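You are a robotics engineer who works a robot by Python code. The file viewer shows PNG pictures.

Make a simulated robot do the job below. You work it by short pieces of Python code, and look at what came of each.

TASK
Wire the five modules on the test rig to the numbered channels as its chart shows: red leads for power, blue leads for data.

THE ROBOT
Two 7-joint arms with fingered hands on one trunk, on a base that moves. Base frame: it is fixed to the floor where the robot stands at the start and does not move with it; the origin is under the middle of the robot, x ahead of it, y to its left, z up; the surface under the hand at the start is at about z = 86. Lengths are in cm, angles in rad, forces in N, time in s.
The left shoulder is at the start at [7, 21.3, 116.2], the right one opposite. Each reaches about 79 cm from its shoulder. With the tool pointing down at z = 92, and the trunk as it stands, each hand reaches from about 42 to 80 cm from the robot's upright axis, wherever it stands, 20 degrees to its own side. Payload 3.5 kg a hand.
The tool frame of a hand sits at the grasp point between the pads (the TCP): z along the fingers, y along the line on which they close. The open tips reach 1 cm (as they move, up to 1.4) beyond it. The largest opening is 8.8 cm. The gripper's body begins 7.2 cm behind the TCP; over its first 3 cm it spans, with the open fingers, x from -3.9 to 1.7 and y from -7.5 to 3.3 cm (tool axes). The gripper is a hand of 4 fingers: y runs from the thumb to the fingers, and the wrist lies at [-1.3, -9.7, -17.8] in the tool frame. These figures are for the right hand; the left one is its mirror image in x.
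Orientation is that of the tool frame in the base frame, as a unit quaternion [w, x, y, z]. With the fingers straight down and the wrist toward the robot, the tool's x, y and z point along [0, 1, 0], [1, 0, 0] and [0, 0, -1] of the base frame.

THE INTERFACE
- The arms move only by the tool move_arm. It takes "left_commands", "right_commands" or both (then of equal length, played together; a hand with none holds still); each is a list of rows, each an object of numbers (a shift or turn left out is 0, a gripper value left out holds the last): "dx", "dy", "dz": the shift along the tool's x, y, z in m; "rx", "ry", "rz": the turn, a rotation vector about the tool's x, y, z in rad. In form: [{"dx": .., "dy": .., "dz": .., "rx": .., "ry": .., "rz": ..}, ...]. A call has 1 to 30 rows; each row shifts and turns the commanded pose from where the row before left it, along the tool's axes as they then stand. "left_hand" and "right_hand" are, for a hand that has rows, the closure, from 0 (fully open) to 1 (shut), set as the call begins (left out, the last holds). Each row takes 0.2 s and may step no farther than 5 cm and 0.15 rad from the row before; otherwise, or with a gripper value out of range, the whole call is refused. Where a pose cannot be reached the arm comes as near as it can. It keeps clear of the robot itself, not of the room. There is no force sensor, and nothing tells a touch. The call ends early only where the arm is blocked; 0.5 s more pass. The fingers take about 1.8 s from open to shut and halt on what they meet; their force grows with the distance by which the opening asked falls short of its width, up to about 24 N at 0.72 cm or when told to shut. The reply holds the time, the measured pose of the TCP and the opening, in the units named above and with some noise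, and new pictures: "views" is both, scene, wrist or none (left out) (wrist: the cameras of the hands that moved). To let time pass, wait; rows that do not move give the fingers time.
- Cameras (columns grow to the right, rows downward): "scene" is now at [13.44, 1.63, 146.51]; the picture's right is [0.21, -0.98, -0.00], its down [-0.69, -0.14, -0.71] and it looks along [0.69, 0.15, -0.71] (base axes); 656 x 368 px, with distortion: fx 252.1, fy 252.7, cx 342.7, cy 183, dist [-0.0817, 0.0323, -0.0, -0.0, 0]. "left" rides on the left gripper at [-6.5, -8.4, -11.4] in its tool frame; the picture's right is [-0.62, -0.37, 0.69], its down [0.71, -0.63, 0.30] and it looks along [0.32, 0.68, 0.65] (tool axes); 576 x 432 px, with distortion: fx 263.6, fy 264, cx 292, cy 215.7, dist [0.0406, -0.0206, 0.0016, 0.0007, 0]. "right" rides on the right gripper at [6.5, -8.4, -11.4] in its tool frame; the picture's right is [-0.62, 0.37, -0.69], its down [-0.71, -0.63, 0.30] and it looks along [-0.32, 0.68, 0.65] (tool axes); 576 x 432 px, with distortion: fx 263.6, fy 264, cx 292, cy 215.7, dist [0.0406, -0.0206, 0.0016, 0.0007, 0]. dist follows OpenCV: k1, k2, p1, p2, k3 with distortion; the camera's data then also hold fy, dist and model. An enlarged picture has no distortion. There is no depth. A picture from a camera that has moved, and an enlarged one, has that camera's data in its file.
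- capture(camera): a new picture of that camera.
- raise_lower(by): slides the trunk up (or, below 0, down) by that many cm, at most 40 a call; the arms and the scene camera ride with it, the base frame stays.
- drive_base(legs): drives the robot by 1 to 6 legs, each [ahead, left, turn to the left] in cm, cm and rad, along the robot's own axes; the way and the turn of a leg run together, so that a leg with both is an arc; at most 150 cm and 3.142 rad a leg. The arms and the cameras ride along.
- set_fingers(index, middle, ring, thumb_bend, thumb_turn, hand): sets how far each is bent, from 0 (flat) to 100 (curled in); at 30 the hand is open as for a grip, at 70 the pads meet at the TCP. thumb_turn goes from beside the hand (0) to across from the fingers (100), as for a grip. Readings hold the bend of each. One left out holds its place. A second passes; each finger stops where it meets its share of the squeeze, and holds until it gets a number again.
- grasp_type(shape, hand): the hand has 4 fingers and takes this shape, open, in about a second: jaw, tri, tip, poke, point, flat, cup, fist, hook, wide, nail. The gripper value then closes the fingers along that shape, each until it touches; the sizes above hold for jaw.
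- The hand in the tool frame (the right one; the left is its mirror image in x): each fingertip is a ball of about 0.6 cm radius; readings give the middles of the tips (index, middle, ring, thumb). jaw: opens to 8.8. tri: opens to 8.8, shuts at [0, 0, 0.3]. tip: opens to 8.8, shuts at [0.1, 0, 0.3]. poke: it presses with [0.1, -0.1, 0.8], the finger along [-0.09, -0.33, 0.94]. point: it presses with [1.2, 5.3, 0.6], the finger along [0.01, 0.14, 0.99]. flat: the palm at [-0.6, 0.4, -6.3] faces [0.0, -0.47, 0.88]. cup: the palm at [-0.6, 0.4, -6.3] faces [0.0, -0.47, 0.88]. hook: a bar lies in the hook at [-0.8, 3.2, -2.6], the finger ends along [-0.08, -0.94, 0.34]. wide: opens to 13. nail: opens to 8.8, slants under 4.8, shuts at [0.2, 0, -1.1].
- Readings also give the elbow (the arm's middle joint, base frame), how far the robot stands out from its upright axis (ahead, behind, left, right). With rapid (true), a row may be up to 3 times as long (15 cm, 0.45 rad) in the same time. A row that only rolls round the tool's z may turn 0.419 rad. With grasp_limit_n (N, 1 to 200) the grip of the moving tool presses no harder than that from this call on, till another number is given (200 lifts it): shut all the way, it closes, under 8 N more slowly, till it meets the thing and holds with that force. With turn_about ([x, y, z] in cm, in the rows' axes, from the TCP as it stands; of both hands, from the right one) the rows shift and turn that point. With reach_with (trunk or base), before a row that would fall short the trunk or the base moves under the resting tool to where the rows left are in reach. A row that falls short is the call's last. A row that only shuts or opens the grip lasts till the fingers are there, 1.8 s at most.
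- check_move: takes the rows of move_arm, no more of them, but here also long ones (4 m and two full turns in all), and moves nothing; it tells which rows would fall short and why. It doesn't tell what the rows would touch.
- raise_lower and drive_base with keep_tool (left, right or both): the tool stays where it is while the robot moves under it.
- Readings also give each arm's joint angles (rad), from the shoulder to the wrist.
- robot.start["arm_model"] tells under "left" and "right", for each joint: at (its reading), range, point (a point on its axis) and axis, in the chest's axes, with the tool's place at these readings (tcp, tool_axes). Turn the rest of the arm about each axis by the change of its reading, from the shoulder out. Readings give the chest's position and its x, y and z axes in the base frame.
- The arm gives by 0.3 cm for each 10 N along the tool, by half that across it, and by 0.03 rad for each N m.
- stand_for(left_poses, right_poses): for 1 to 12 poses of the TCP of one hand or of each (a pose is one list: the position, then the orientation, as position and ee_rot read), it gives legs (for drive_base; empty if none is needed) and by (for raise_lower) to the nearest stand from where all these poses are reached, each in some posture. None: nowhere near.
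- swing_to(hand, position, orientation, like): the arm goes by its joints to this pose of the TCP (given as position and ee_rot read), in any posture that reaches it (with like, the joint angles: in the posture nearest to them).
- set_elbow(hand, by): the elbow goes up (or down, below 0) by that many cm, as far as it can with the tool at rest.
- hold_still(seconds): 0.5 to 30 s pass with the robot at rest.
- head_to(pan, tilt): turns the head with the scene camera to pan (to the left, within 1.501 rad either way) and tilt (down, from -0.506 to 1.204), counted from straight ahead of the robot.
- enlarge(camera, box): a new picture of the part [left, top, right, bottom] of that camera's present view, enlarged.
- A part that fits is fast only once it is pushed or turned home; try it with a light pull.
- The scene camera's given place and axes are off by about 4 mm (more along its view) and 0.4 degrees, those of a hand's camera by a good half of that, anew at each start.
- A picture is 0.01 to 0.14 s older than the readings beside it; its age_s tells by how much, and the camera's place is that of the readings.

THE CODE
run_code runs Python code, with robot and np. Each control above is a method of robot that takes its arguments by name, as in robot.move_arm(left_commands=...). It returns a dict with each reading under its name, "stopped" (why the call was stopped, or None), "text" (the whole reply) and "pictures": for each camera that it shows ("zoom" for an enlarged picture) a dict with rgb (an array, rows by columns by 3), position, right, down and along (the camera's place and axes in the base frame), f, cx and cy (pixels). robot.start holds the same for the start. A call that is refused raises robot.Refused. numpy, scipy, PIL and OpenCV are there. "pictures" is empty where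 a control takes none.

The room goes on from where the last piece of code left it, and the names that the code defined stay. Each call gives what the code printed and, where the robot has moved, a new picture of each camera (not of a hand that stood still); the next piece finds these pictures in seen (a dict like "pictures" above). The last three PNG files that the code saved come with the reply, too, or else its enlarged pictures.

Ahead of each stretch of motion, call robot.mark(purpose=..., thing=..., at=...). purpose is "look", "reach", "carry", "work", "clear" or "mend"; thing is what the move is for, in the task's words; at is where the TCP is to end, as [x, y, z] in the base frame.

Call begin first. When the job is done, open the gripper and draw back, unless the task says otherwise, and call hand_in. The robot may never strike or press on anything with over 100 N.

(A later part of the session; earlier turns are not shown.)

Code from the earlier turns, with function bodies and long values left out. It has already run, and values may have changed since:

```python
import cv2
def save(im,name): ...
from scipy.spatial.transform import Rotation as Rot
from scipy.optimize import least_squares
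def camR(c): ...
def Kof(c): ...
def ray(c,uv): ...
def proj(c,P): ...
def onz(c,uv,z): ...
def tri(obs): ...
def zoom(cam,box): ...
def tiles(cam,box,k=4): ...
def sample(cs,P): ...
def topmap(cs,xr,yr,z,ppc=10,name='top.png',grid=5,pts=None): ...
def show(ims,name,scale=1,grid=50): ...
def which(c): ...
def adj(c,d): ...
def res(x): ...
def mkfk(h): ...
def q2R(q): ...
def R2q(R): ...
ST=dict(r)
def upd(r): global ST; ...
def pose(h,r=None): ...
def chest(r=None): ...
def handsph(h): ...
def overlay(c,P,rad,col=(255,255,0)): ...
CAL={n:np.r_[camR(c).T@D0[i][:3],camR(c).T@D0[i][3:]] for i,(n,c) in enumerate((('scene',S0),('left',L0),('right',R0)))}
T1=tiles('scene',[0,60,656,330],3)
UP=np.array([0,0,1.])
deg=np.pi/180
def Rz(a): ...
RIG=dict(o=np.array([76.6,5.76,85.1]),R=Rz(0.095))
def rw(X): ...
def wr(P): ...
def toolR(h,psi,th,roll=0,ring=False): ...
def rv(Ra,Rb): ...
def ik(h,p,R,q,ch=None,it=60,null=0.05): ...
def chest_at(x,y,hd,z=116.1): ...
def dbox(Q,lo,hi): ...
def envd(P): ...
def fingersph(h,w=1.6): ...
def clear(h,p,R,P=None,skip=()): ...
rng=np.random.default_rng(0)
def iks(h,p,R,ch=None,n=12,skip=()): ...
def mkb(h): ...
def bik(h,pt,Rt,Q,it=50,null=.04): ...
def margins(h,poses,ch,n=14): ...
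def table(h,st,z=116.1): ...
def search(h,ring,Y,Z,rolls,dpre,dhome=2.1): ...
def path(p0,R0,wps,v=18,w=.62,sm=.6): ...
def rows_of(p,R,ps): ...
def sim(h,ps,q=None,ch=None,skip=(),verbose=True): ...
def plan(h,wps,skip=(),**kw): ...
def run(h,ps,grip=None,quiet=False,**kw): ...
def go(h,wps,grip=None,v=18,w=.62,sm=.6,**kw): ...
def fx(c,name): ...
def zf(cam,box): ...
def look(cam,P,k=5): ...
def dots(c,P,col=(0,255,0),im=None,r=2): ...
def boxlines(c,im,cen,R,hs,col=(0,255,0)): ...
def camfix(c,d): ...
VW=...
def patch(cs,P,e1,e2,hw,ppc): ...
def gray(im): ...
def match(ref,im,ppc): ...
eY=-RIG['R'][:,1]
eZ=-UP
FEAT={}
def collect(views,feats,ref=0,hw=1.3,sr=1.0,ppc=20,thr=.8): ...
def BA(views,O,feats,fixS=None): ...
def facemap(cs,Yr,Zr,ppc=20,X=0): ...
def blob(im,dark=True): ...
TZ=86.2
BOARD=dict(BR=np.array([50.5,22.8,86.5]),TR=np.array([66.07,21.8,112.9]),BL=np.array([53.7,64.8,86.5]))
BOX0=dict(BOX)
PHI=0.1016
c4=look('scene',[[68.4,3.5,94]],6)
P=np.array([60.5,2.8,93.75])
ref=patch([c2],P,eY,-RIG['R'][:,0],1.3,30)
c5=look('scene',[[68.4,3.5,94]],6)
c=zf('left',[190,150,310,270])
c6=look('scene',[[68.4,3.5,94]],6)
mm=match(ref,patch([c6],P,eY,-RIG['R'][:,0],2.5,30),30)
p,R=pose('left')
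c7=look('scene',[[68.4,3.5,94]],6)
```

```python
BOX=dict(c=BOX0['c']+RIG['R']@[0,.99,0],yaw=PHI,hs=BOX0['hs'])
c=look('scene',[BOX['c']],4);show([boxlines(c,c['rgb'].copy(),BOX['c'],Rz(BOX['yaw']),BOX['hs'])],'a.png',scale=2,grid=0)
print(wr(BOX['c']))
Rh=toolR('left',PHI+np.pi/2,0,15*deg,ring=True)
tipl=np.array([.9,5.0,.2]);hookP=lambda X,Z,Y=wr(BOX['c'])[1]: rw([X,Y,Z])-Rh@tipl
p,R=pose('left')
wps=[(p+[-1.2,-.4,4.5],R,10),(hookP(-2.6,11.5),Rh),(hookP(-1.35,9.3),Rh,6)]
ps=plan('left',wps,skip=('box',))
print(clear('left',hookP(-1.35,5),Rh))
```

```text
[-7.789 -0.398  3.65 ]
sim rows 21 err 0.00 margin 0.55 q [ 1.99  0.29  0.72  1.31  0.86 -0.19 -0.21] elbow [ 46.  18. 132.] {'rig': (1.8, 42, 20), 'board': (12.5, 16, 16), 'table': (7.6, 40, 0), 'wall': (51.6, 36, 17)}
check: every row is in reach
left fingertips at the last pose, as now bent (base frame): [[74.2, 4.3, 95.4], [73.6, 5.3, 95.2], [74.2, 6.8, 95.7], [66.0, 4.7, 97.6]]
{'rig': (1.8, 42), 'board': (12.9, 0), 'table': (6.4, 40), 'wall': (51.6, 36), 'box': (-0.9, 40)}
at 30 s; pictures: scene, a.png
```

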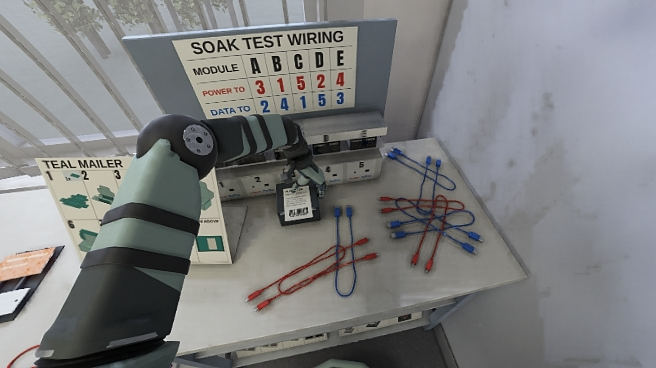

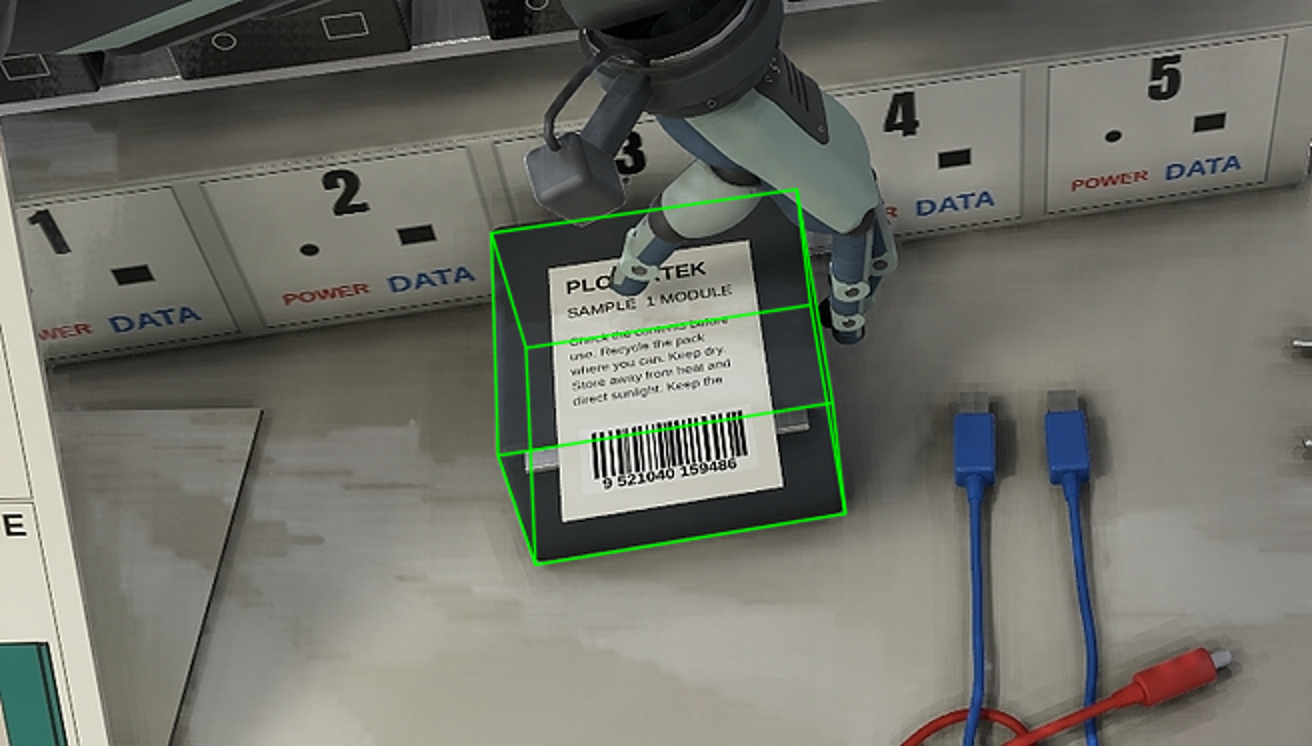

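```python
robot.mark(purpose='reach',thing='the black box in front of channel 3',at=hookP(-1.35,5).tolist())
run('left',ps)
r=upd(robot.set_fingers(index=30,middle=30,ring=30,thumb_bend=25,thumb_turn=10,hand='left'))
p,R=pose('left');print(p,ST['left_bend'],ST['left_fingertips']);print(wr(np.array(ST['left_fingertips'])@R.T+p))
c=look('scene',[rw([-3,0,9])],6);c2=zf('left',[180,100,420,280]);show([c,c2],'a.png',scale=1.3,grid=0)
```

```text
t 34.1 left [69.59  4.1  96.98] err [-0.15  0.09 -0.01] [-0.1  0.2  0.3] open 6.93 q [ 2.    0.32  0.75  1.34  0.89 -0.16 -0.23] chest z 122.15
[69.59  4.11 96.99] [30.0, 30.0, 30.0, 30.0, 69.0] [[-0.47, 4.87, 0.15], [0.86, 4.99, 0.36], [2.34, 4.91, 0.02], [-3.62, -5.41, -0.61]]
[[ -1.605  -1.677   9.394]
 [ -1.535  -0.347   9.163]
 [ -1.515   1.132   9.516]
 [-11.365  -4.773  12.76 ]]
at 35 s; pictures: scene, left, a.png
```

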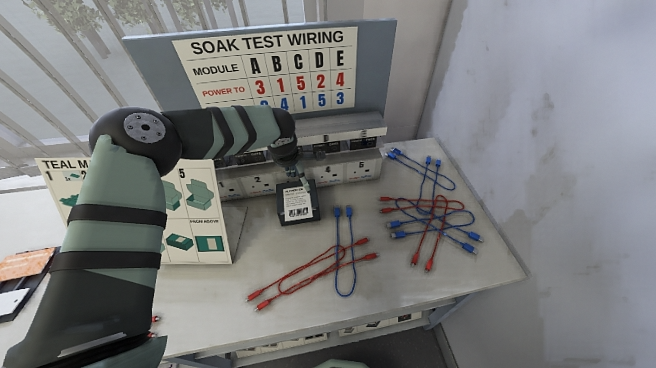

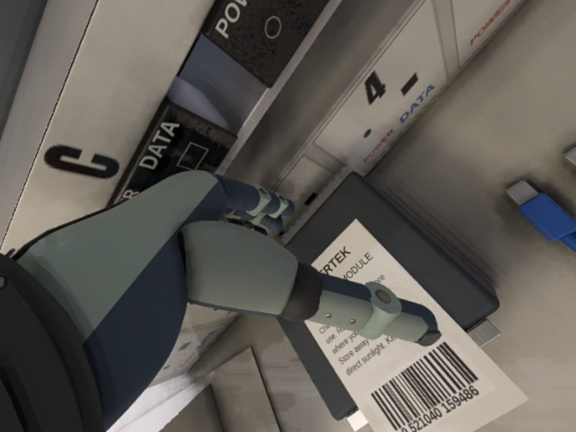

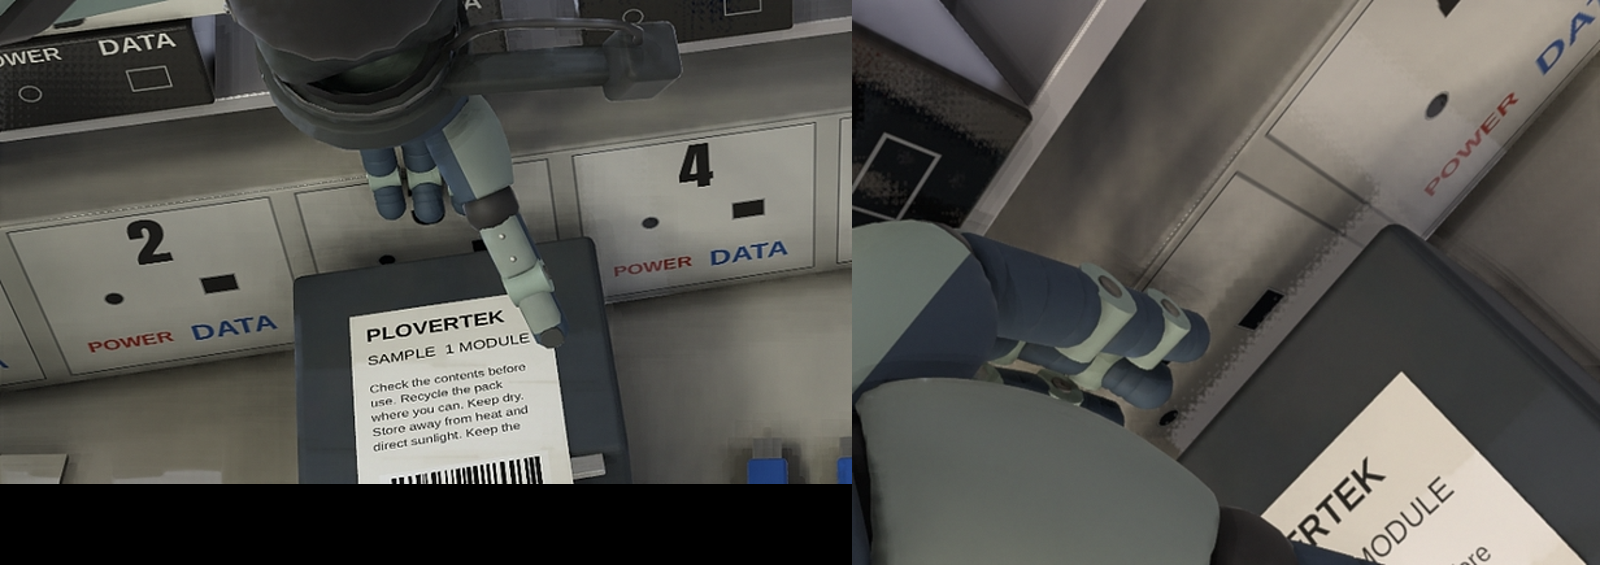

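```python
VW.append(('left',tiles('left',[60,0,480,260],3)))
p,R=pose('left')
go('left',[(p+RIG['R']@[.15,0,-3.85],R)],v=5)
p,R=pose('left');print(ST['left_bend'],wr(np.array(ST['left_fingertips'])@R.T+p))
robot.mark(purpose='work',thing='the black box in front of channel 3',at=(p+RIG['R']@[-13.5,0,0]).tolist())
go('left',[(p+RIG['R']@[-5,0,0],R)],v=4)
p,R=pose('left');print(ST['left_bend'],wr(np.array(ST['left_fingertips'])@R.T+p))
c=look('scene',[rw([-10,0,6])],5);show([c],'a.png',scale=2,grid=0)
```

```text
t 37.3 left [69.49  3.93 94.  ] err [-0.25 -0.2   0.86] [-2.8 -0.  -0.4] open 11.71 q [ 1.93  0.31  0.73  1.34  0.83 -0.06 -0.19] chest z 122.21
[30.0, 28.0, 30.0, 35.0, 13.0] [[ -1.581  -1.853   6.604]
 [ -1.352  -0.462   6.488]
 [ -1.593   0.997   6.76 ]
 [ -8.449 -10.214  14.111]]
t 39.8 left [65.58  3.76 93.64] err [ 1.06  0.34 -0.36] [ 1.8 -0.2  0.3] open 11.55 q [ 1.97  0.38  0.78  1.57  0.89  0.04 -0.1 ] chest z 122.15
[27.0, 28.0, 31.0, 35.0, 13.0] [[ -5.205  -2.027   6.087]
 [ -5.45   -0.966   5.704]
 [ -5.529   1.015   6.26 ]
 [-12.2    -9.947  13.855]]
at 40 s; pictures: scene, left, a.png
```

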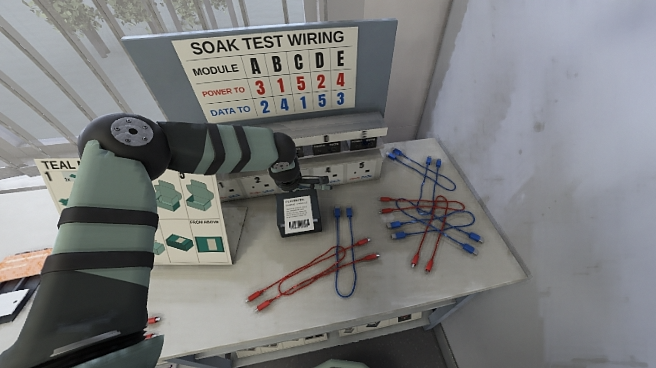

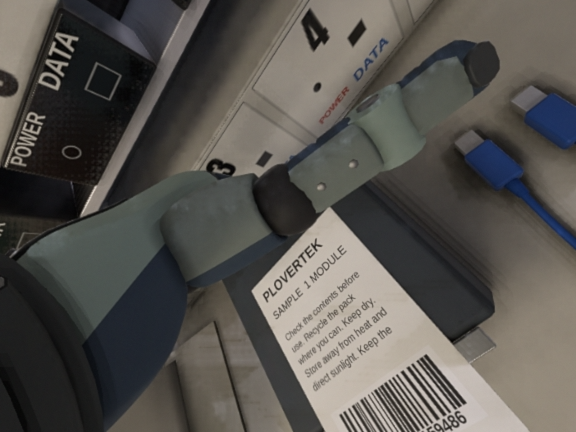

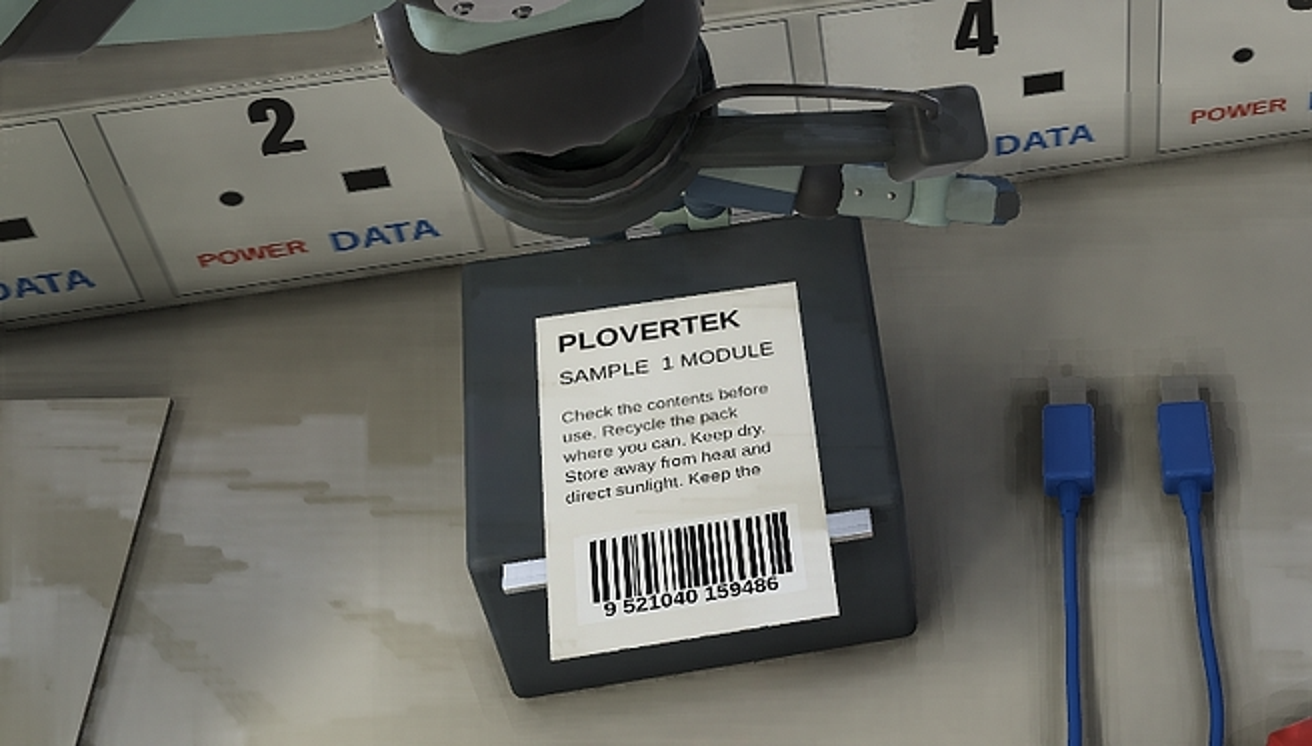

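```python
for gap in (11,12,13,14):
    BOX['c']=rw([-gap-5.3,-.4,3.65]);print(gap,[clear('left',rw([-3.6,y,5]),toolR('left',PHI,38*deg))['box'] for y in (2.1,-2.1,8.9)])
p,R=pose('left')
go('left',[(p+RIG['R']@[-7.3,0,0],R)],v=5)
p,R=pose('left');print(ST['left_bend'],wr(np.array(ST['left_fingertips'])@R.T+p))
c=look('scene',[rw([-18,0,6])],4);show([c],'a.png',scale=2,grid=50)
```

```text
11 [(0.7, 32), (0.7, 32), (1.6, 31)]
12 [(1.4, 32), (1.4, 32), (2.1, 31)]
13 [(2.3, 32), (2.3, 32), (2.5, 19)]
14 [(2.6, 19), (3.0, 19), (2.6, 19)]
t 42.5 left [58.25  3.01 93.85] err [-0.07 -0.01  0.21] [-0.2 -0.1  0. ] open 11.57 q [2.04 0.41 0.81 1.9  0.96 0.18 0.13] chest z 122.15
[27.0, 28.0, 29.0, 35.0, 13.0] [[-12.541  -2.021   6.22 ]
 [-12.734  -1.061   5.957]
 [-12.696   1.13    6.489]
 [-19.593  -9.94   14.071]]
at 42 s; pictures: scene, left, a.png
```

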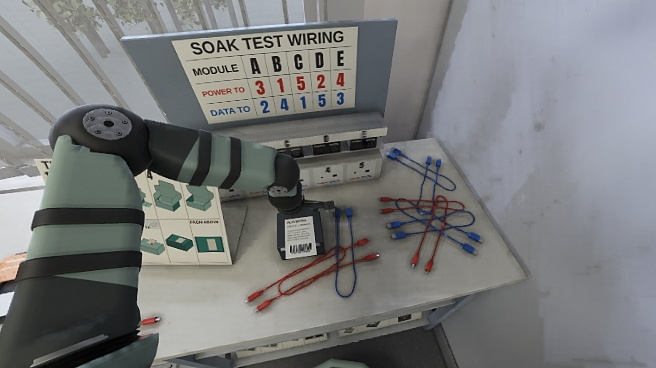

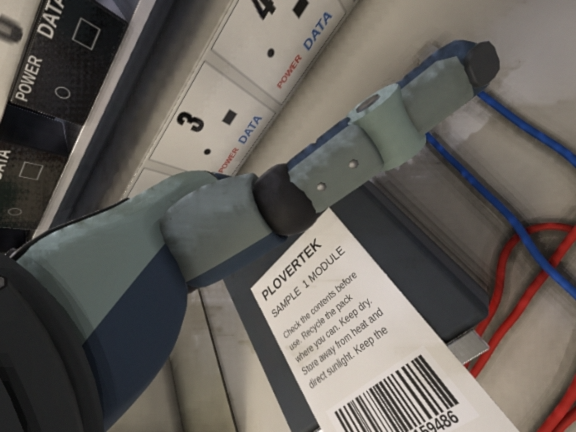

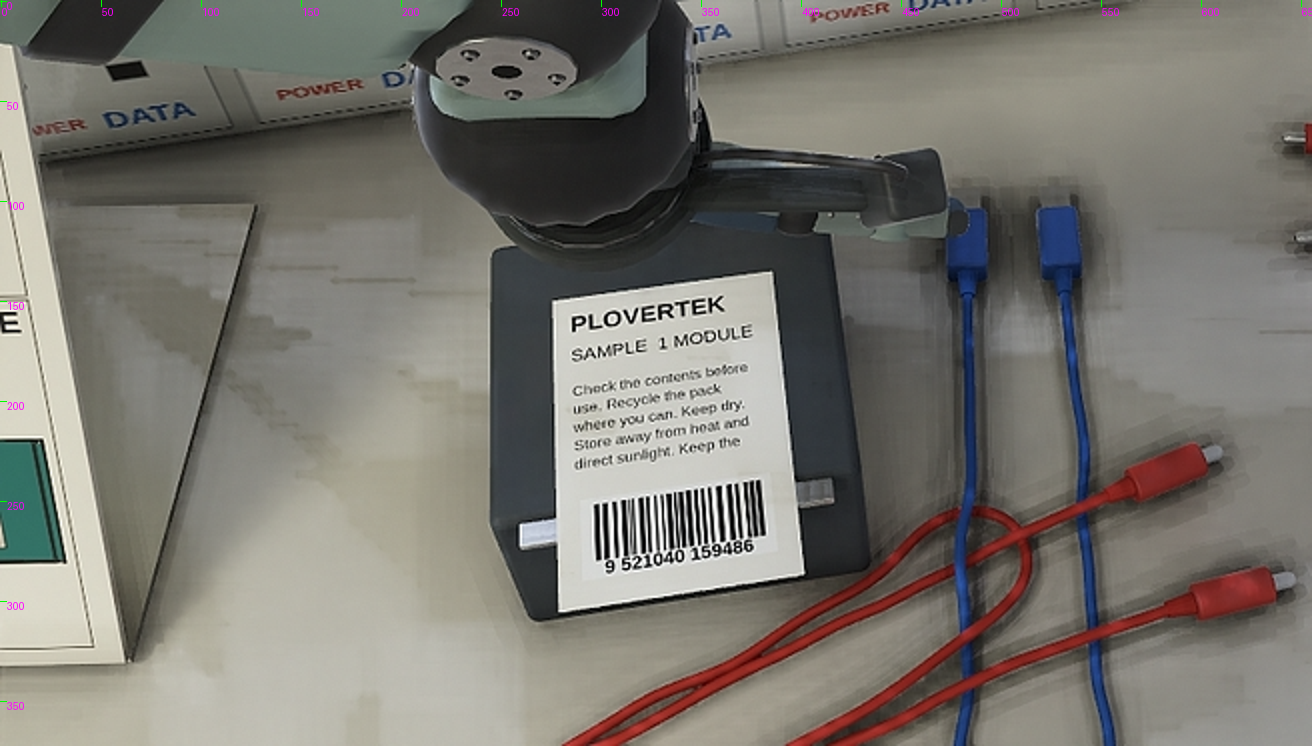

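```python
Pl=[wr(onz(c,uv,93.75)) for uv in [(276,150),(386,135),(402,287),(279,305)]];print(np.array(Pl))
print(wr(np.array([[70.0,7.7,93.75],[71.2,.08,93.75],[59.7,-1.08,93.75],[58.87,6.5,93.75]])))
BOX=dict(c=rw([-18.9,-.4,3.65]),yaw=PHI,hs=BOX0['hs'])
_envd=envd
def envd(P):
    o=_envd(P);Q=(P-BOX['c'])@Rz(BOX['yaw'])
    o['box']=np.minimum(o['box'],dbox(Q,np.array([-8.7,-4.1,3.3]),np.array([3,4.1,3.9])));return o
show([boxlines(c,c['rgb'].copy(),BOX['c'],Rz(BOX['yaw']),BOX['hs'])],'b.png',scale=1.5,grid=0)
topmap([fx(c_,'scene') for c_ in T1],(30,44),(34,50),TZ+.62,ppc=50,name='a.png',grid=1);
```

```text
[[-15.732   3.5     7.55 ]
 [-15.967  -4.11    7.55 ]
 [-27.434  -3.76    7.55 ]
 [-27.14    3.831   7.55 ]]
[[ -5.498   2.349   7.55 ]
 [ -5.077  -5.353   7.55 ]
 [-16.636  -5.341   7.55 ]
 [-16.693   2.284   7.55 ]]
at 42 s; pictures: b.png, a.png
```

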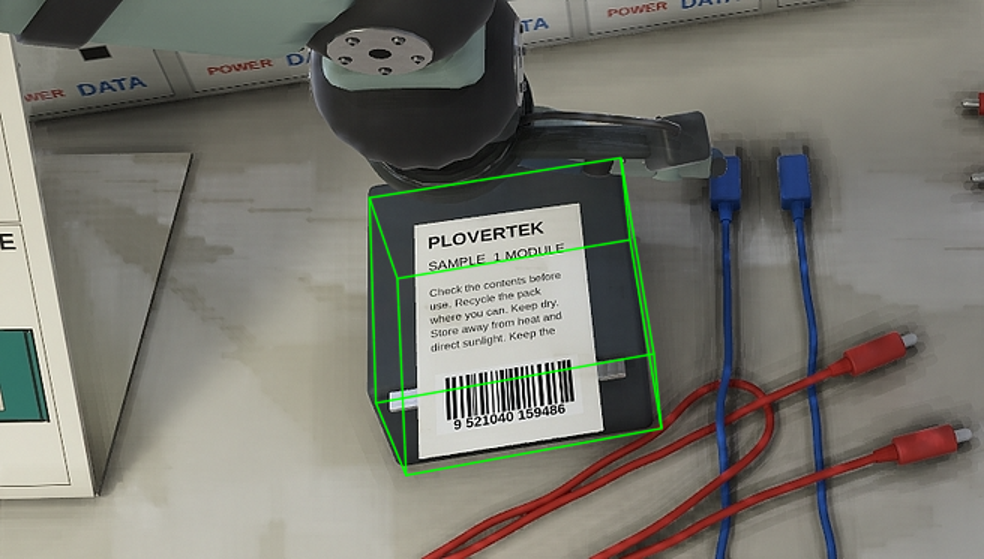

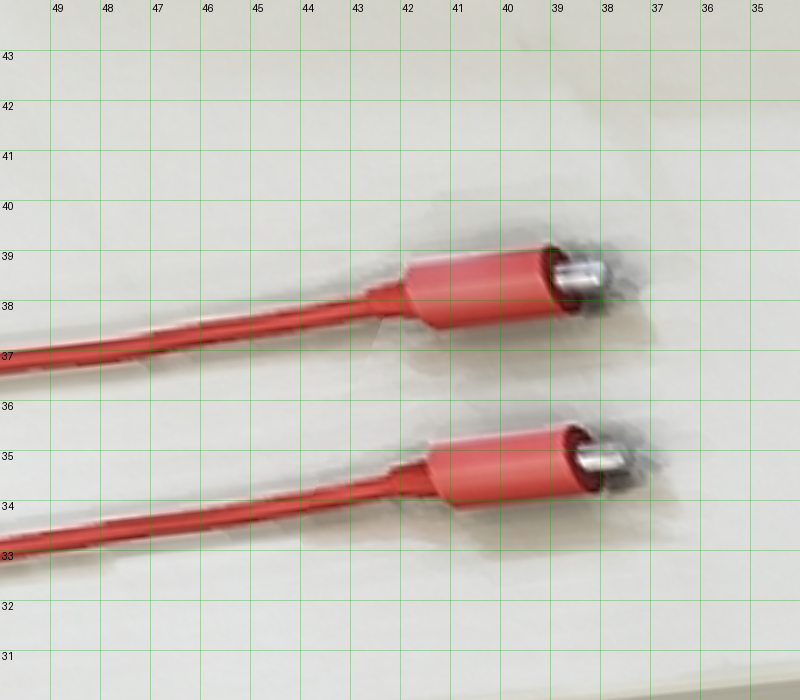

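```python
BOX=dict(c=rw([-18.4,-.05,3.65]),yaw=PHI-.026,hs=BOX0['hs'])
TH=38*deg
def axis(psi): return np.array([np.cos(psi),np.sin(psi),0])
def grasp_pose(h,F,psi,th=TH,back=1.9,dz=0.,tz=.5):
    R=toolR(h,psi,th);G=np.array(F,float)-axis(psi)*back+UP*dz
    return G-R@np.array([0,0,tz]),R
p,R=pose('left')
robot.mark(purpose='clear',thing='the black box in front of channel 3')
Fr=np.array([38.4,38.8,TZ+.62]);psi=-82.7*deg
g,Rg=grasp_pose('left',Fr,psi)
ps=plan('left',[(p+RIG['R']@[2.5,0,.8],R,8),(p+RIG['R']@[2,1,8],R)],skip=('box',))
run('left',ps)
r=upd(robot.grasp_type(shape='tip',hand='left'))
print(ST['left_bend'],ST['left_fingertips'])
ps=plan('left',[([43,20,101],None),(g+[0,0,8],Rg),(g+[0,0,3.5],Rg,8)])
```

```text
sim rows 7 err 0.00 margin 0.48 q [ 2.26  0.43  0.79  1.88  0.99 -0.05  0.06] elbow [ 43.  23. 138.] {'rig': (11.2, 42, 3), 'board': (13.6, 32, 5), 'table': (7.7, 40, 0), 'wall': (51.8, 36, 0)}
check: every row is in reach
left fingertips at the last pose, as now bent (base frame): [[64.8, 3.7, 100.0], [64.5, 4.6, 99.6], [64.3, 6.8, 100.1], [58.8, -4.9, 107.9]]
t 44.4 left [ 59.67   4.03 101.4 ] err [-0.47 -0.18 -0.45] [1.2 0.3 0. ] open 11.19 q [ 2.21  0.46  0.86  1.87  1.05 -0.04  0.04] chest z 122.0
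[32.0, 91.0, 93.0, 29.0, 92.0] [[-0.11, 4.84, 0.15], [0.81, -0.28, -3.7], [2.12, -0.56, -4.43], [-0.69, -5.16, 0.13]]
sim rows 19 err 9.59 margin 0.01 q [ 1.71  2.37  1.09  1.81  0.65 -0.51 -1.48] elbow [  4.  42. 118.] {'rig': (12.0, 42, 0), 'board': (8.1, 46, 5), 'table': (4.1, 46, 18), 'wall': (52.9, 36, 0), 'box': (7.5, 40, 1)}
check: left hand would fall short: row 7, 8, 9, 10, 11, 12 (row 7: joint 4 at its end (1 is at the shoulder); short by 1.3 cm and 0.0 rad; another posture of the arm reaches the last pose; with reach_with the robot looks for a place from which the rows are in reach)
left fingertips at the last pose, as now bent (base frame): [[42.9, 41.4, 90.5], [37.3, 43.8, 93.3], [36.8, 45.3, 93.0], [33.0, 40.2, 90.6]]
at 46 s; pictures: scene, left
```

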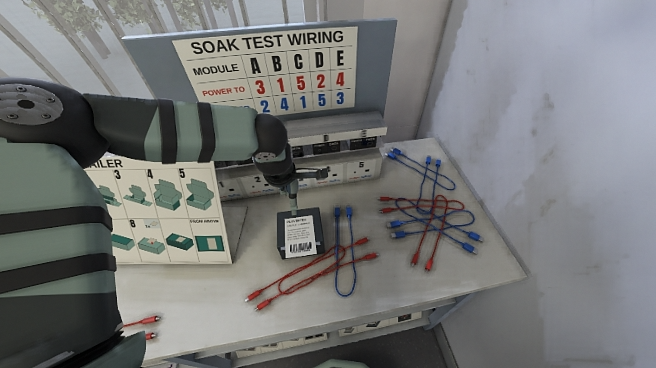

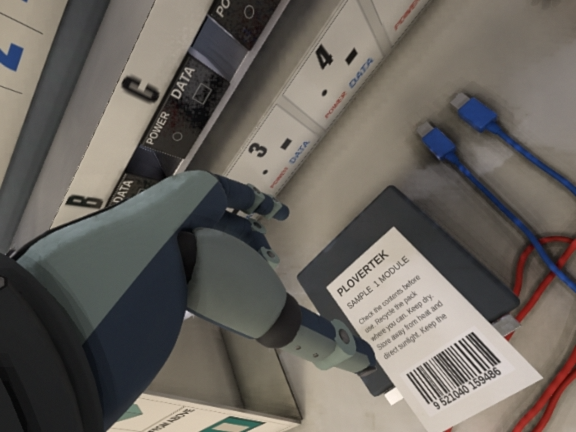

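```python
p,R=pose('left')
Rm=toolR('left',psi,TH,-12*deg);print(Rm@np.array([1.26,-9.7,-17.8]))
for wps in ([([50,9,98],Rm),([45,24,94],Rm),(g+[0,0,4.5],Rg),(g+[0,0,3.5],Rg,8)],):
    ps=plan('left',wps)
```

```text
[-8.197 10.999 14.978]
sim rows 19 err 0.00 margin 0.07 q [ 1.67  2.36  1.08  1.82  0.6  -0.52 -1.46] elbow [  4.  43. 119.] {'rig': (12.0, 42, 0), 'board': (4.8, 46, 9), 'table': (4.1, 46, 18), 'wall': (52.9, 36, 0), 'box': (4.3, 40, 6)}
check: every row is in reach
left fingertips at the last pose, as now bent (base frame): [[42.9, 41.4, 90.5], [37.3, 43.8, 93.3], [36.8, 45.3, 93.0], [33.0, 40.2, 90.6]]
at 49 s; pictures: scene
```

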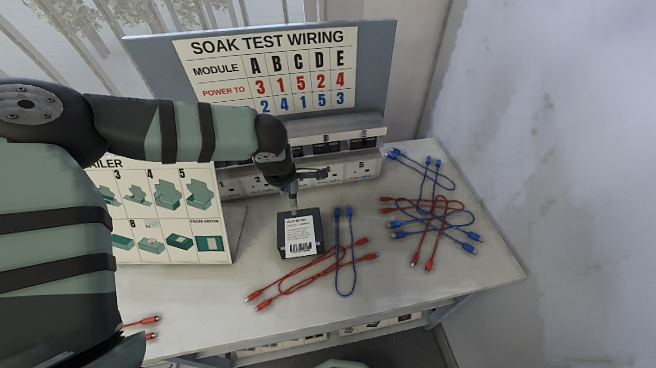

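```python
robot.mark(purpose='reach',thing='red lead for channel 1 power',at=g.tolist())
run('left',ps,grip=.66)
print(ST['left_bend'],ST['left_fingertips'])
cA=look('left',[Fr-axis(psi)*1.4],3)
p,R=pose('left');tips=np.array(ST['left_fingertips'])@R.T+p
show([dots(cA,[Fr,Fr-axis(psi)*2.8],im=dots(cA,tips,(255,255,0)))],'a.png',scale=2)
```

```text
t 54.2 left [38.01 40.84 90.66] err [-0.11 -0.15 -0.05] [-0.2 -0.2  0.1] open 3.0 q [ 1.92  2.44  1.13  1.78  0.92 -0.45 -1.59] chest z 122.08
[56.0, 93.0, 95.0, 57.0, 100.0] [[-0.1, 2.07, 0.34], [0.74, -0.37, -3.9], [2.1, -0.6, -4.76], [-0.03, -2.22, 0.31]]
at 54 s; pictures: scene, left, a.png
```

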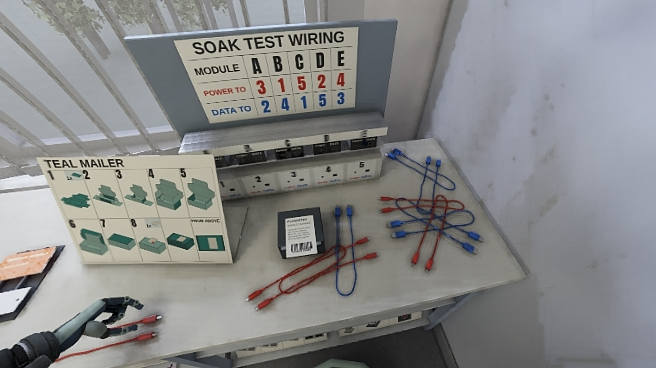

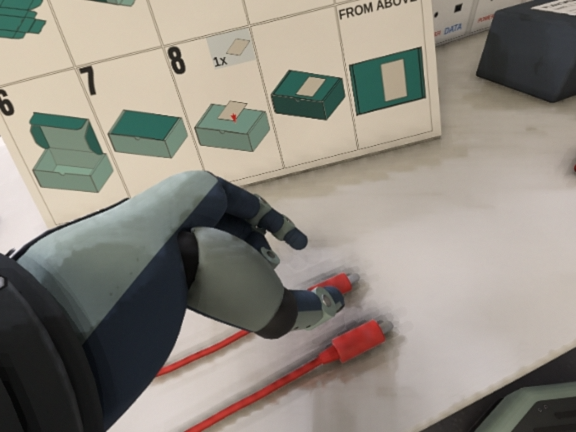

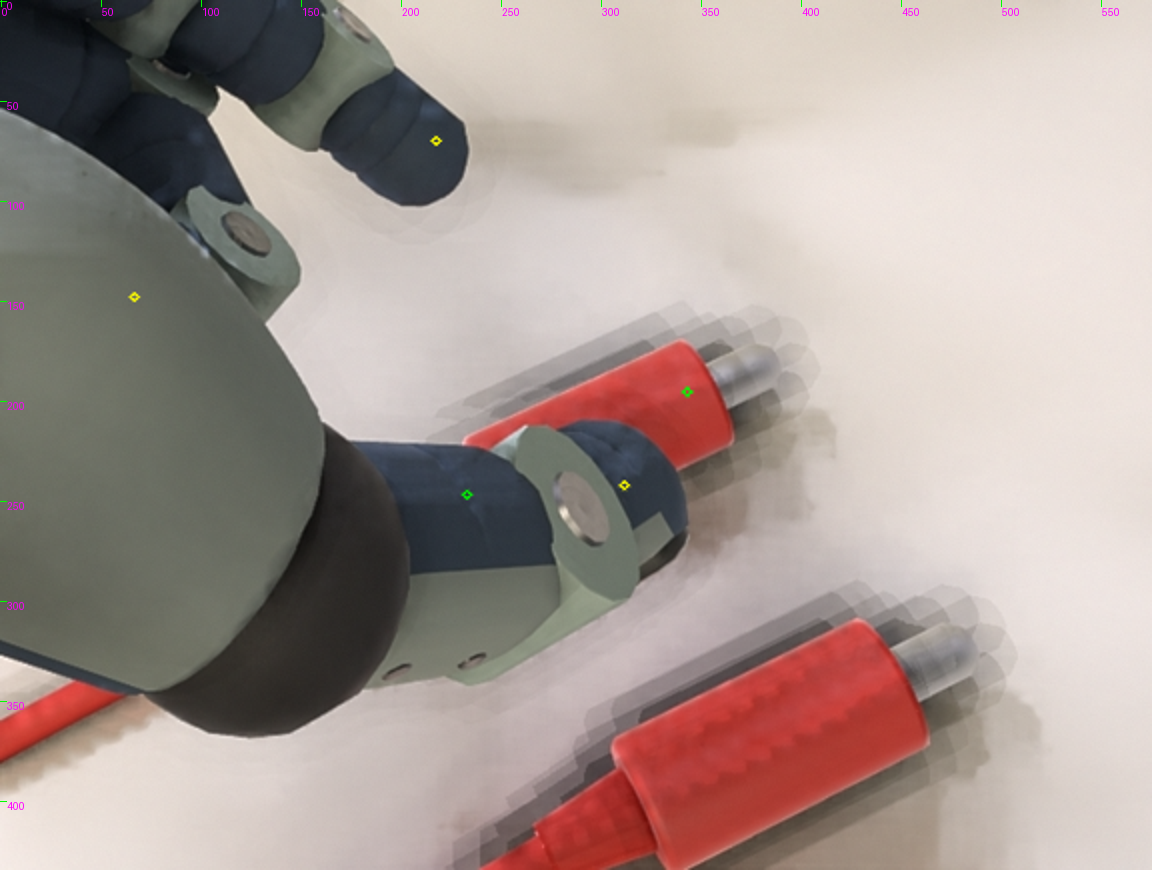

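```python
DIM={'r':dict(L=2.8,r=.62,pin=.95,pr=.275),'b':dict(L=2.8,w=.8,t=.6,pin=1.2,pw=.6,pt=.4,c=.15)}
def ring_(x,r,n=28):
    a=np.linspace(0,2*np.pi,n,endpoint=False);return np.c_[np.full(n,x),r*np.cos(a),r*np.sin(a)]
SPH=np.array([[np.cos(a)*np.cos(b),np.sin(a)*np.cos(b),np.sin(b)] for a in np.linspace(0,2*np.pi,12,endpoint=False) for b in np.linspace(-1.57,1.57,7)])
def parts(col,D=None):
    D=D or DIM[col]
    if col=='r':
        L,r=D['L'],D['r']
        body=np.r_[ring_(0,r-.03),ring_(-.04,r),ring_(-L+.04,r),ring_(-L,r-.03)]
        pin=np.r_[ring_(0,D['pr']),SPH*D['pr']+[D['pin']-D['pr'],0,0]]
    else:
        L,c=D['L'],D['c']
        body=np.concatenate([SPH*c+[x,y,z] for x in(-c,-L+c) for y in(D['w']-c,c-D['w']) for z in(D['t']-c,c-D['t'])])
        pin=np.array([[x,y,z] for x in(0,D['pin']) for y in(D['pw'],-D['pw']) for z in(D['pt'],-D['pt'])])
    rel=np.r_[ring_(-L,.38),ring_(-L-1.0,.26)]
    return [body,rel,pin]
def colness(im,col):
    f=cv2.GaussianBlur(im.astype(np.float32),(0,0),.8);r,g,b=f[...,0],f[...,1],f[...,2]
    return (r-np.maximum(g,b))/(r+20) if col=='r' else (b-np.maximum(r,g*.85))/(b+30)
def fproj(c,P):
    q=(P-c['position'])@camR(c)
    if c.get('dist') is not None: return proj(c,P)
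    return q[:,:2]/q[:,2:]*c['f']+[c['cx'],c['cy']]
from scipy.ndimage import map_coordinates
def contour(c,F,R,col,D=None,step=4):
    ps=parts(col,D);hs=[]
    for X in ps:
        u=fproj(c,X@R.T+F);i=cv2.convexHull(u.astype(np.float32),returnPoints=False)[:,0];hs.append((i,u[i]))
    out=[]
    for k in (0,1):
        i,u=hs[k];cen=u.mean(0)
        for j in range(len(i)):
            a,b=u[j],u[(j+1)%len(i)];l=np.linalg.norm(b-a)
            if l<1e-3: continue
            n=np.array([b[1]-a[1],a[0]-b[0]])/l;n*=np.sign(n@(a-cen));m=int(l/step+rng.uniform())
            for t in (np.arange(m)+.5)/max(m,1):
                x=a+(b-a)*t+n*1.5
                if k==1 and (ps[1][i[j],0]<-3.5 and ps[1][i[(j+1)%len(i)],0]<-3.5): continue
                if any(cv2.pointPolygonTest(hs[o][1].astype(np.float32),(float(x[0]),float(x[1])),True)>-1 for o in range(3) if o!=k): continue
                out.append((k,i[j],i[(j+1)%len(i)],t,n))
    return out,hs
def edges(c,F,R,col,D,sr):
    ct,hs=contour(c,F,R,col,D);ps=parts(col,D)
    if not ct: return []
    X=np.array([ps[k][a]*(1-t)+ps[k][b]*t for k,a,b,t,n in ct]);N=np.array([o[4] for o in ct]);U=fproj(c,X@R.T+F)
    key='_c'+col
    if key not in c: c[key]=colness(c['rgb'],col);c['_g']=cv2.GaussianBlur(c['rgb'].astype(np.float32).max(2),(0,0),.8)
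    I=c[key];s=np.arange(-sr-4,sr+4.1,.5);XY=U[:,None]+s[None,:,None]*N[:,None]
    V=map_coordinates(I,[XY[...,1],XY[...,0]],order=1,cval=np.nan);G=map_coordinates(c['_g'],[XY[...,1],XY[...,0]],order=1,cval=np.nan)
    out=[];hi=.33 if col=='r' else .27
    for o,u,v,gg in zip(ct,U,V,G):
        if np.isnan(v).any(): continue
        d=v[:-12]-v[12:];ok=(v[:-12]>hi)&(v[12:]<hi*.75)
        if not ok.any(): continue
        j=np.argmax(np.where(ok,d-.1*np.abs(s[6:-6])/sr,-9));mid=(v[j]+v[j+12])/2;seg=v[j:j+13];k=np.argmax(seg<mid)
        if k==0: continue
        off=s[j+k-1]+.5*(seg[k-1]-mid)/(seg[k-1]-seg[k]+1e-9)
        out.append((o,u+off*o[4]))
    return out
def fitplug(cs,F,R,col,prior=None,dims=(),srs=(.35,.2,.1,.06,.05),verbose=True):
    D=dict(DIM[col]);F=np.array(F,float)
    for srcm in srs:
        E=[];sc=[]
        for c in cs:
            k=c['f']/((F-c['position'])@camR(c)[:,2]);sc.append(k);E.append(edges(c,F,R,col,D,max(2.5,srcm*k)))
        def res(x):
            F2=F+x[:3];R2=R@Rot.from_rotvec(x[3:6]).as_matrix();D2=dict(D)
            for i,k in enumerate(dims): D2[k]+=x[6+i]
            ps=parts(col,D2);r=[x[:3]/1.5,x[3:6]/.5]+([x[3:4]/.001] if col=='r' else [])
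            if prior: r.append(np.atleast_1d(prior(F2,R2)))
            for c,e,k_ in zip(cs,E,sc):
                if not e: continue
                X=np.array([ps[k][a]*(1-t)+ps[k][b]*t for (k,a,b,t,n),_ in e]);N=np.array([o[0][4] for o in e]);T=np.array([o[1] for o in e])
                z=((fproj(c,X@R2.T+F2)-T)*N).sum(1)/(.5+k_*srcm*.15);r.append(np.sign(z)*np.sqrt(np.log1p(z*z))*.6)
            return np.concatenate(r)
        s=least_squares(res,np.zeros(6+len(dims)),diff_step=None,max_nfev=12)
        F=F+s.x[:3];R=R@Rot.from_rotvec(s.x[3:6]).as_matrix()
        for i,k in enumerate(dims): D[k]+=s.x[6+i]
    if verbose: print('fit',col,'F',F,'yaw %.1f pitch %.1f roll %.1f'%(np.arctan2(R[1,0],R[0,0])/deg,np.arcsin(R[2,0])/deg,np.arctan2(R[2,1],R[2,2])/deg),'n',[len(e) for e in E],{k:round(D[k],3) for k in dims})
    return F,R,D
def drawplug(c,F,R,col,D=None,im=None,color=(0,255,0)):
    im=np.ascontiguousarray(c['rgb']).copy() if im is None else im
    for i,u in contour(c,F,R,col,D)[1]: cv2.polylines(im,[(u*16).astype(np.int32)],True,color,1,cv2.LINE_AA,4)
    return im
def ontable(col,sz=.04,sa=.03):
    hgt=DIM[col]['r' if col=='r' else 't']
    return lambda F,R: np.array([(F[2]-R[2,0]*1.4-TZ-hgt)/sz,R[2,0]/sa,(R[2,1]/sa if col=='b' else 0)])
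cB=look('left',[Fr+[-2,1.5,0]],2.6);cS=look('scene',[Fr+[-2,1.5,0]],6)
Fb,Rb_,D=fitplug([cB,cS],[34.85,38.4,TZ+.62],Rz(psi),'r',dims=('L','r'),prior=ontable('r',1,1))
DIM['r'].update(D)
Fa,Ra,_=fitplug([cB,cS],Fr,Rz(psi),'r',prior=ontable('r',1,.03))
show([drawplug(cB,Fa,Ra,'r',im=drawplug(cB,Fb,Rb_,'r'))],'a.png',scale=2,grid=0);show([drawplug(cS,Fa,Ra,'r',im=drawplug(cS,Fb,Rb_,'r'))],'b.png',scale=2,grid=0)
```

```text
fit r F [34.716 38.206 86.943] yaw -81.6 pitch -4.8 roll 0.0 n [99, 59] {'L': np.float64(2.75), 'r': np.float64(0.642)}
fit r F [38.424 38.656 86.904] yaw -82.8 pitch -0.8 roll 0.0 n [42, 62] {}
at 54 s; pictures: a.png, b.png
```

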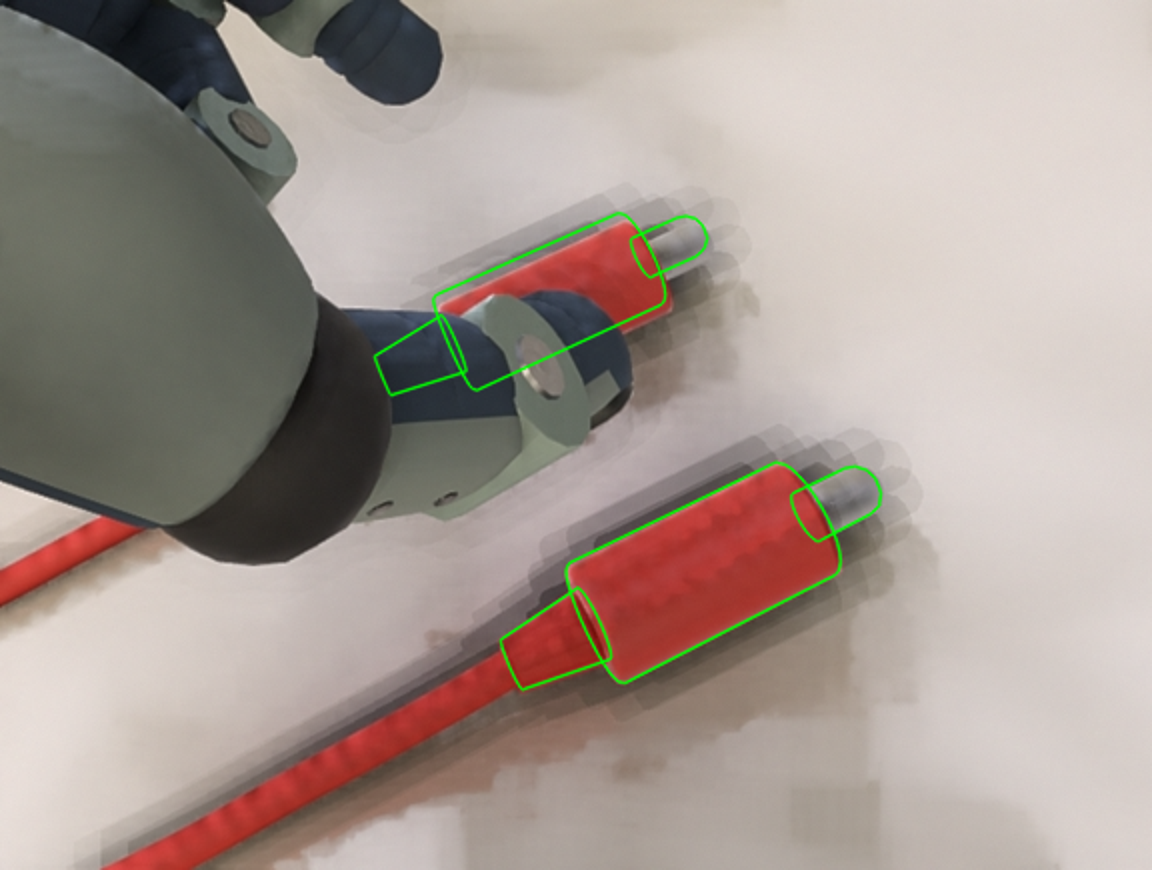

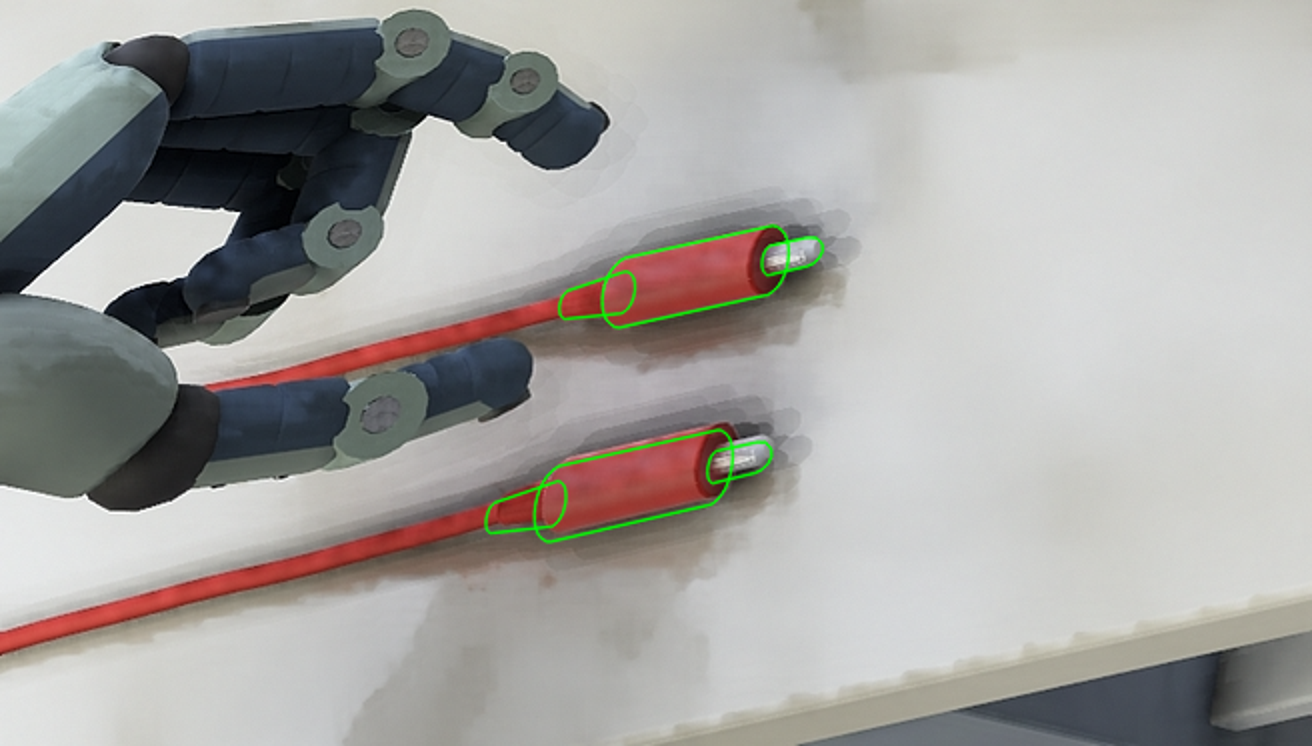

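```python
VW.append(('left',tiles('left',[0,0,560,220],3)));VW.append(('scene',tiles('scene',[30,125,390,270],5)))
e1=BOARD['BL']-BOARD['BR'];e1/=np.linalg.norm(e1);e2=BOARD['TR']-BOARD['BR'];e2-=e1*(e1@e2);e2/=np.linalg.norm(e2)
FE={}
for k in range(5):
    y=(2-k)*11
    for nm,dy,z in (('n',0,7.9),('P',2.1,5),('D',-2.1,5),('Pt',2.1,2.2),('Dt',-2.1,2.2),('uP',2.1,17.3),('uD',-2.1,17.3),('L',0,20.3)):
        FE[nm+str(k+1)]=[rw([0,y+dy,z]),-RIG['R'][:,1],eZ]
for a in (3,7,11,15,20,24,28,32,36,39):
    for b in (4,7,10,13,19,24): FE['c%d_%d'%(a,b)]=[BOARD['BR']+e1*a+e2*b,-e1,-e2]
LB={k:v for k,v in FEAT.items() if k.startswith('lab')}
def collect(views,feats,ref=0,hw=1.3,sr=.7,ppc=20,thr=.8,only=None):
    O=[]
    FV=[[camfix(c,CAL[n]) for c in cs] for n,cs in views]
    for k,(P,e1,e2) in feats.items():
        rp=patch(FV[ref],P,e1,e2,hw,ppc);g=gray(rp)
        gx,gy=np.gradient(cv2.GaussianBlur(g,(0,0),1.5));ev=np.linalg.eigvalsh(np.array([[(gx*gx).mean(),(gx*gy).mean()],[(gx*gy).mean(),(gy*gy).mean()]]))
        if g.std()<6 or ev[0]<.15*ev[1]: continue
        oo=[]
        for vi,cs in enumerate(FV):
            if only and vi not in only: continue
            d,s=match(rp,patch(cs,P,e1,e2,hw+sr,ppc),ppc)
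            if s>thr:
                Q=P+d[0]*e1+d[1]*e2;q=(Q-cs[0]['position'])@camR(cs[0]);oo.append((k,vi,q/np.linalg.norm(q),s))
        if len(oo)>=3: O+=oo
    return O
REF=len(VW)-1
for it in range(2):
    O=collect(VW,FE,ref=REF)+collect(VW,LB,only=range(9));ALL={**FE,**LB};ks=BA(VW,O,ALL)
Pf=np.array([FE[k][0] for k in ks if k[0] in 'DPnu']);print(wr(Pf).mean(0),wr(Pf)[:,0].std(),np.polyfit(wr(Pf)[:,1],wr(Pf)[:,0],1))
Pc=np.array([FE[k][0] for k in ks if k[0]=='c']);nb=np.cross(e1,e2);print(((Pc-BOARD['BR'])@nb).round(2))
cB=fx(cB,'left');cS=fx(cS,'scene')
Fb,Rb_,D=fitplug([cB,cS],[34.85,38.4,TZ+.62],Rz(psi),'r',dims=('L','r'),prior=ontable('r',1,1))
Fa,Ra,_=fitplug([cB,cS],Fr,Rz(psi),'r',prior=ontable('r',1,.03))
show([drawplug(cB,Fa,Ra,'r',im=drawplug(cB,Fb,Rb_,'r')),drawplug(cS,Fa,Ra,'r',im=drawplug(cS,Fb,Rb_,'r'))],'a.png',scale=1.3,grid=0)
```

```text
rms 0.5135708029310498 obs per view [64 32 23 59 42 28 10  6 35  6 18 65]
[[-0.509 -0.205  0.563  0.143  0.046 -0.461]
 [-0.212  0.06   0.178  0.023  0.162  0.13 ]
 [-0.281 -0.087 -0.104 -0.167 -0.187 -0.034]]
sd [[0.066 0.122 0.137]
 [0.089 0.043 0.1  ]
 [0.127 0.108 0.142]]
rms 0.1273345701785049 obs per view [65 34 22 59 42 30 10  6 36  6 17 64]
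[[-0.514 -0.198  0.564  0.15   0.042 -0.465]
 [-0.216  0.068  0.177  0.024  0.156  0.128]
 [-0.279 -0.1   -0.108 -0.166 -0.192 -0.042]]
sd [[0.065 0.12  0.138]
 [0.09  0.042 0.1  ]
 [0.127 0.107 0.142]]
[-0.446 -1.673  8.858] 2.0077480490286836 [-0.045 -0.522]
[ 0.19  0.13  0.3   0.25  0.16  0.1   0.19  0.14  0.28  0.23  0.16  0.02  0.21  0.15  0.1   0.07  0.02  0.19 -0.03  0.18  0.13  0.07  0.02  0.11  0.28  0.2
  0.19  0.25  0.2   0.19]
fit r F [34.843 38.153 86.762] yaw -82.3 pitch -2.2 roll 0.0 n [95, 60] {'L': np.float64(2.778), 'r': np.float64(0.647)}
fit r F [38.437 38.595 86.75 ] yaw -82.6 pitch -0.9 roll 0.0 n [41, 60] {}
at 54 s; pictures: a.png
```

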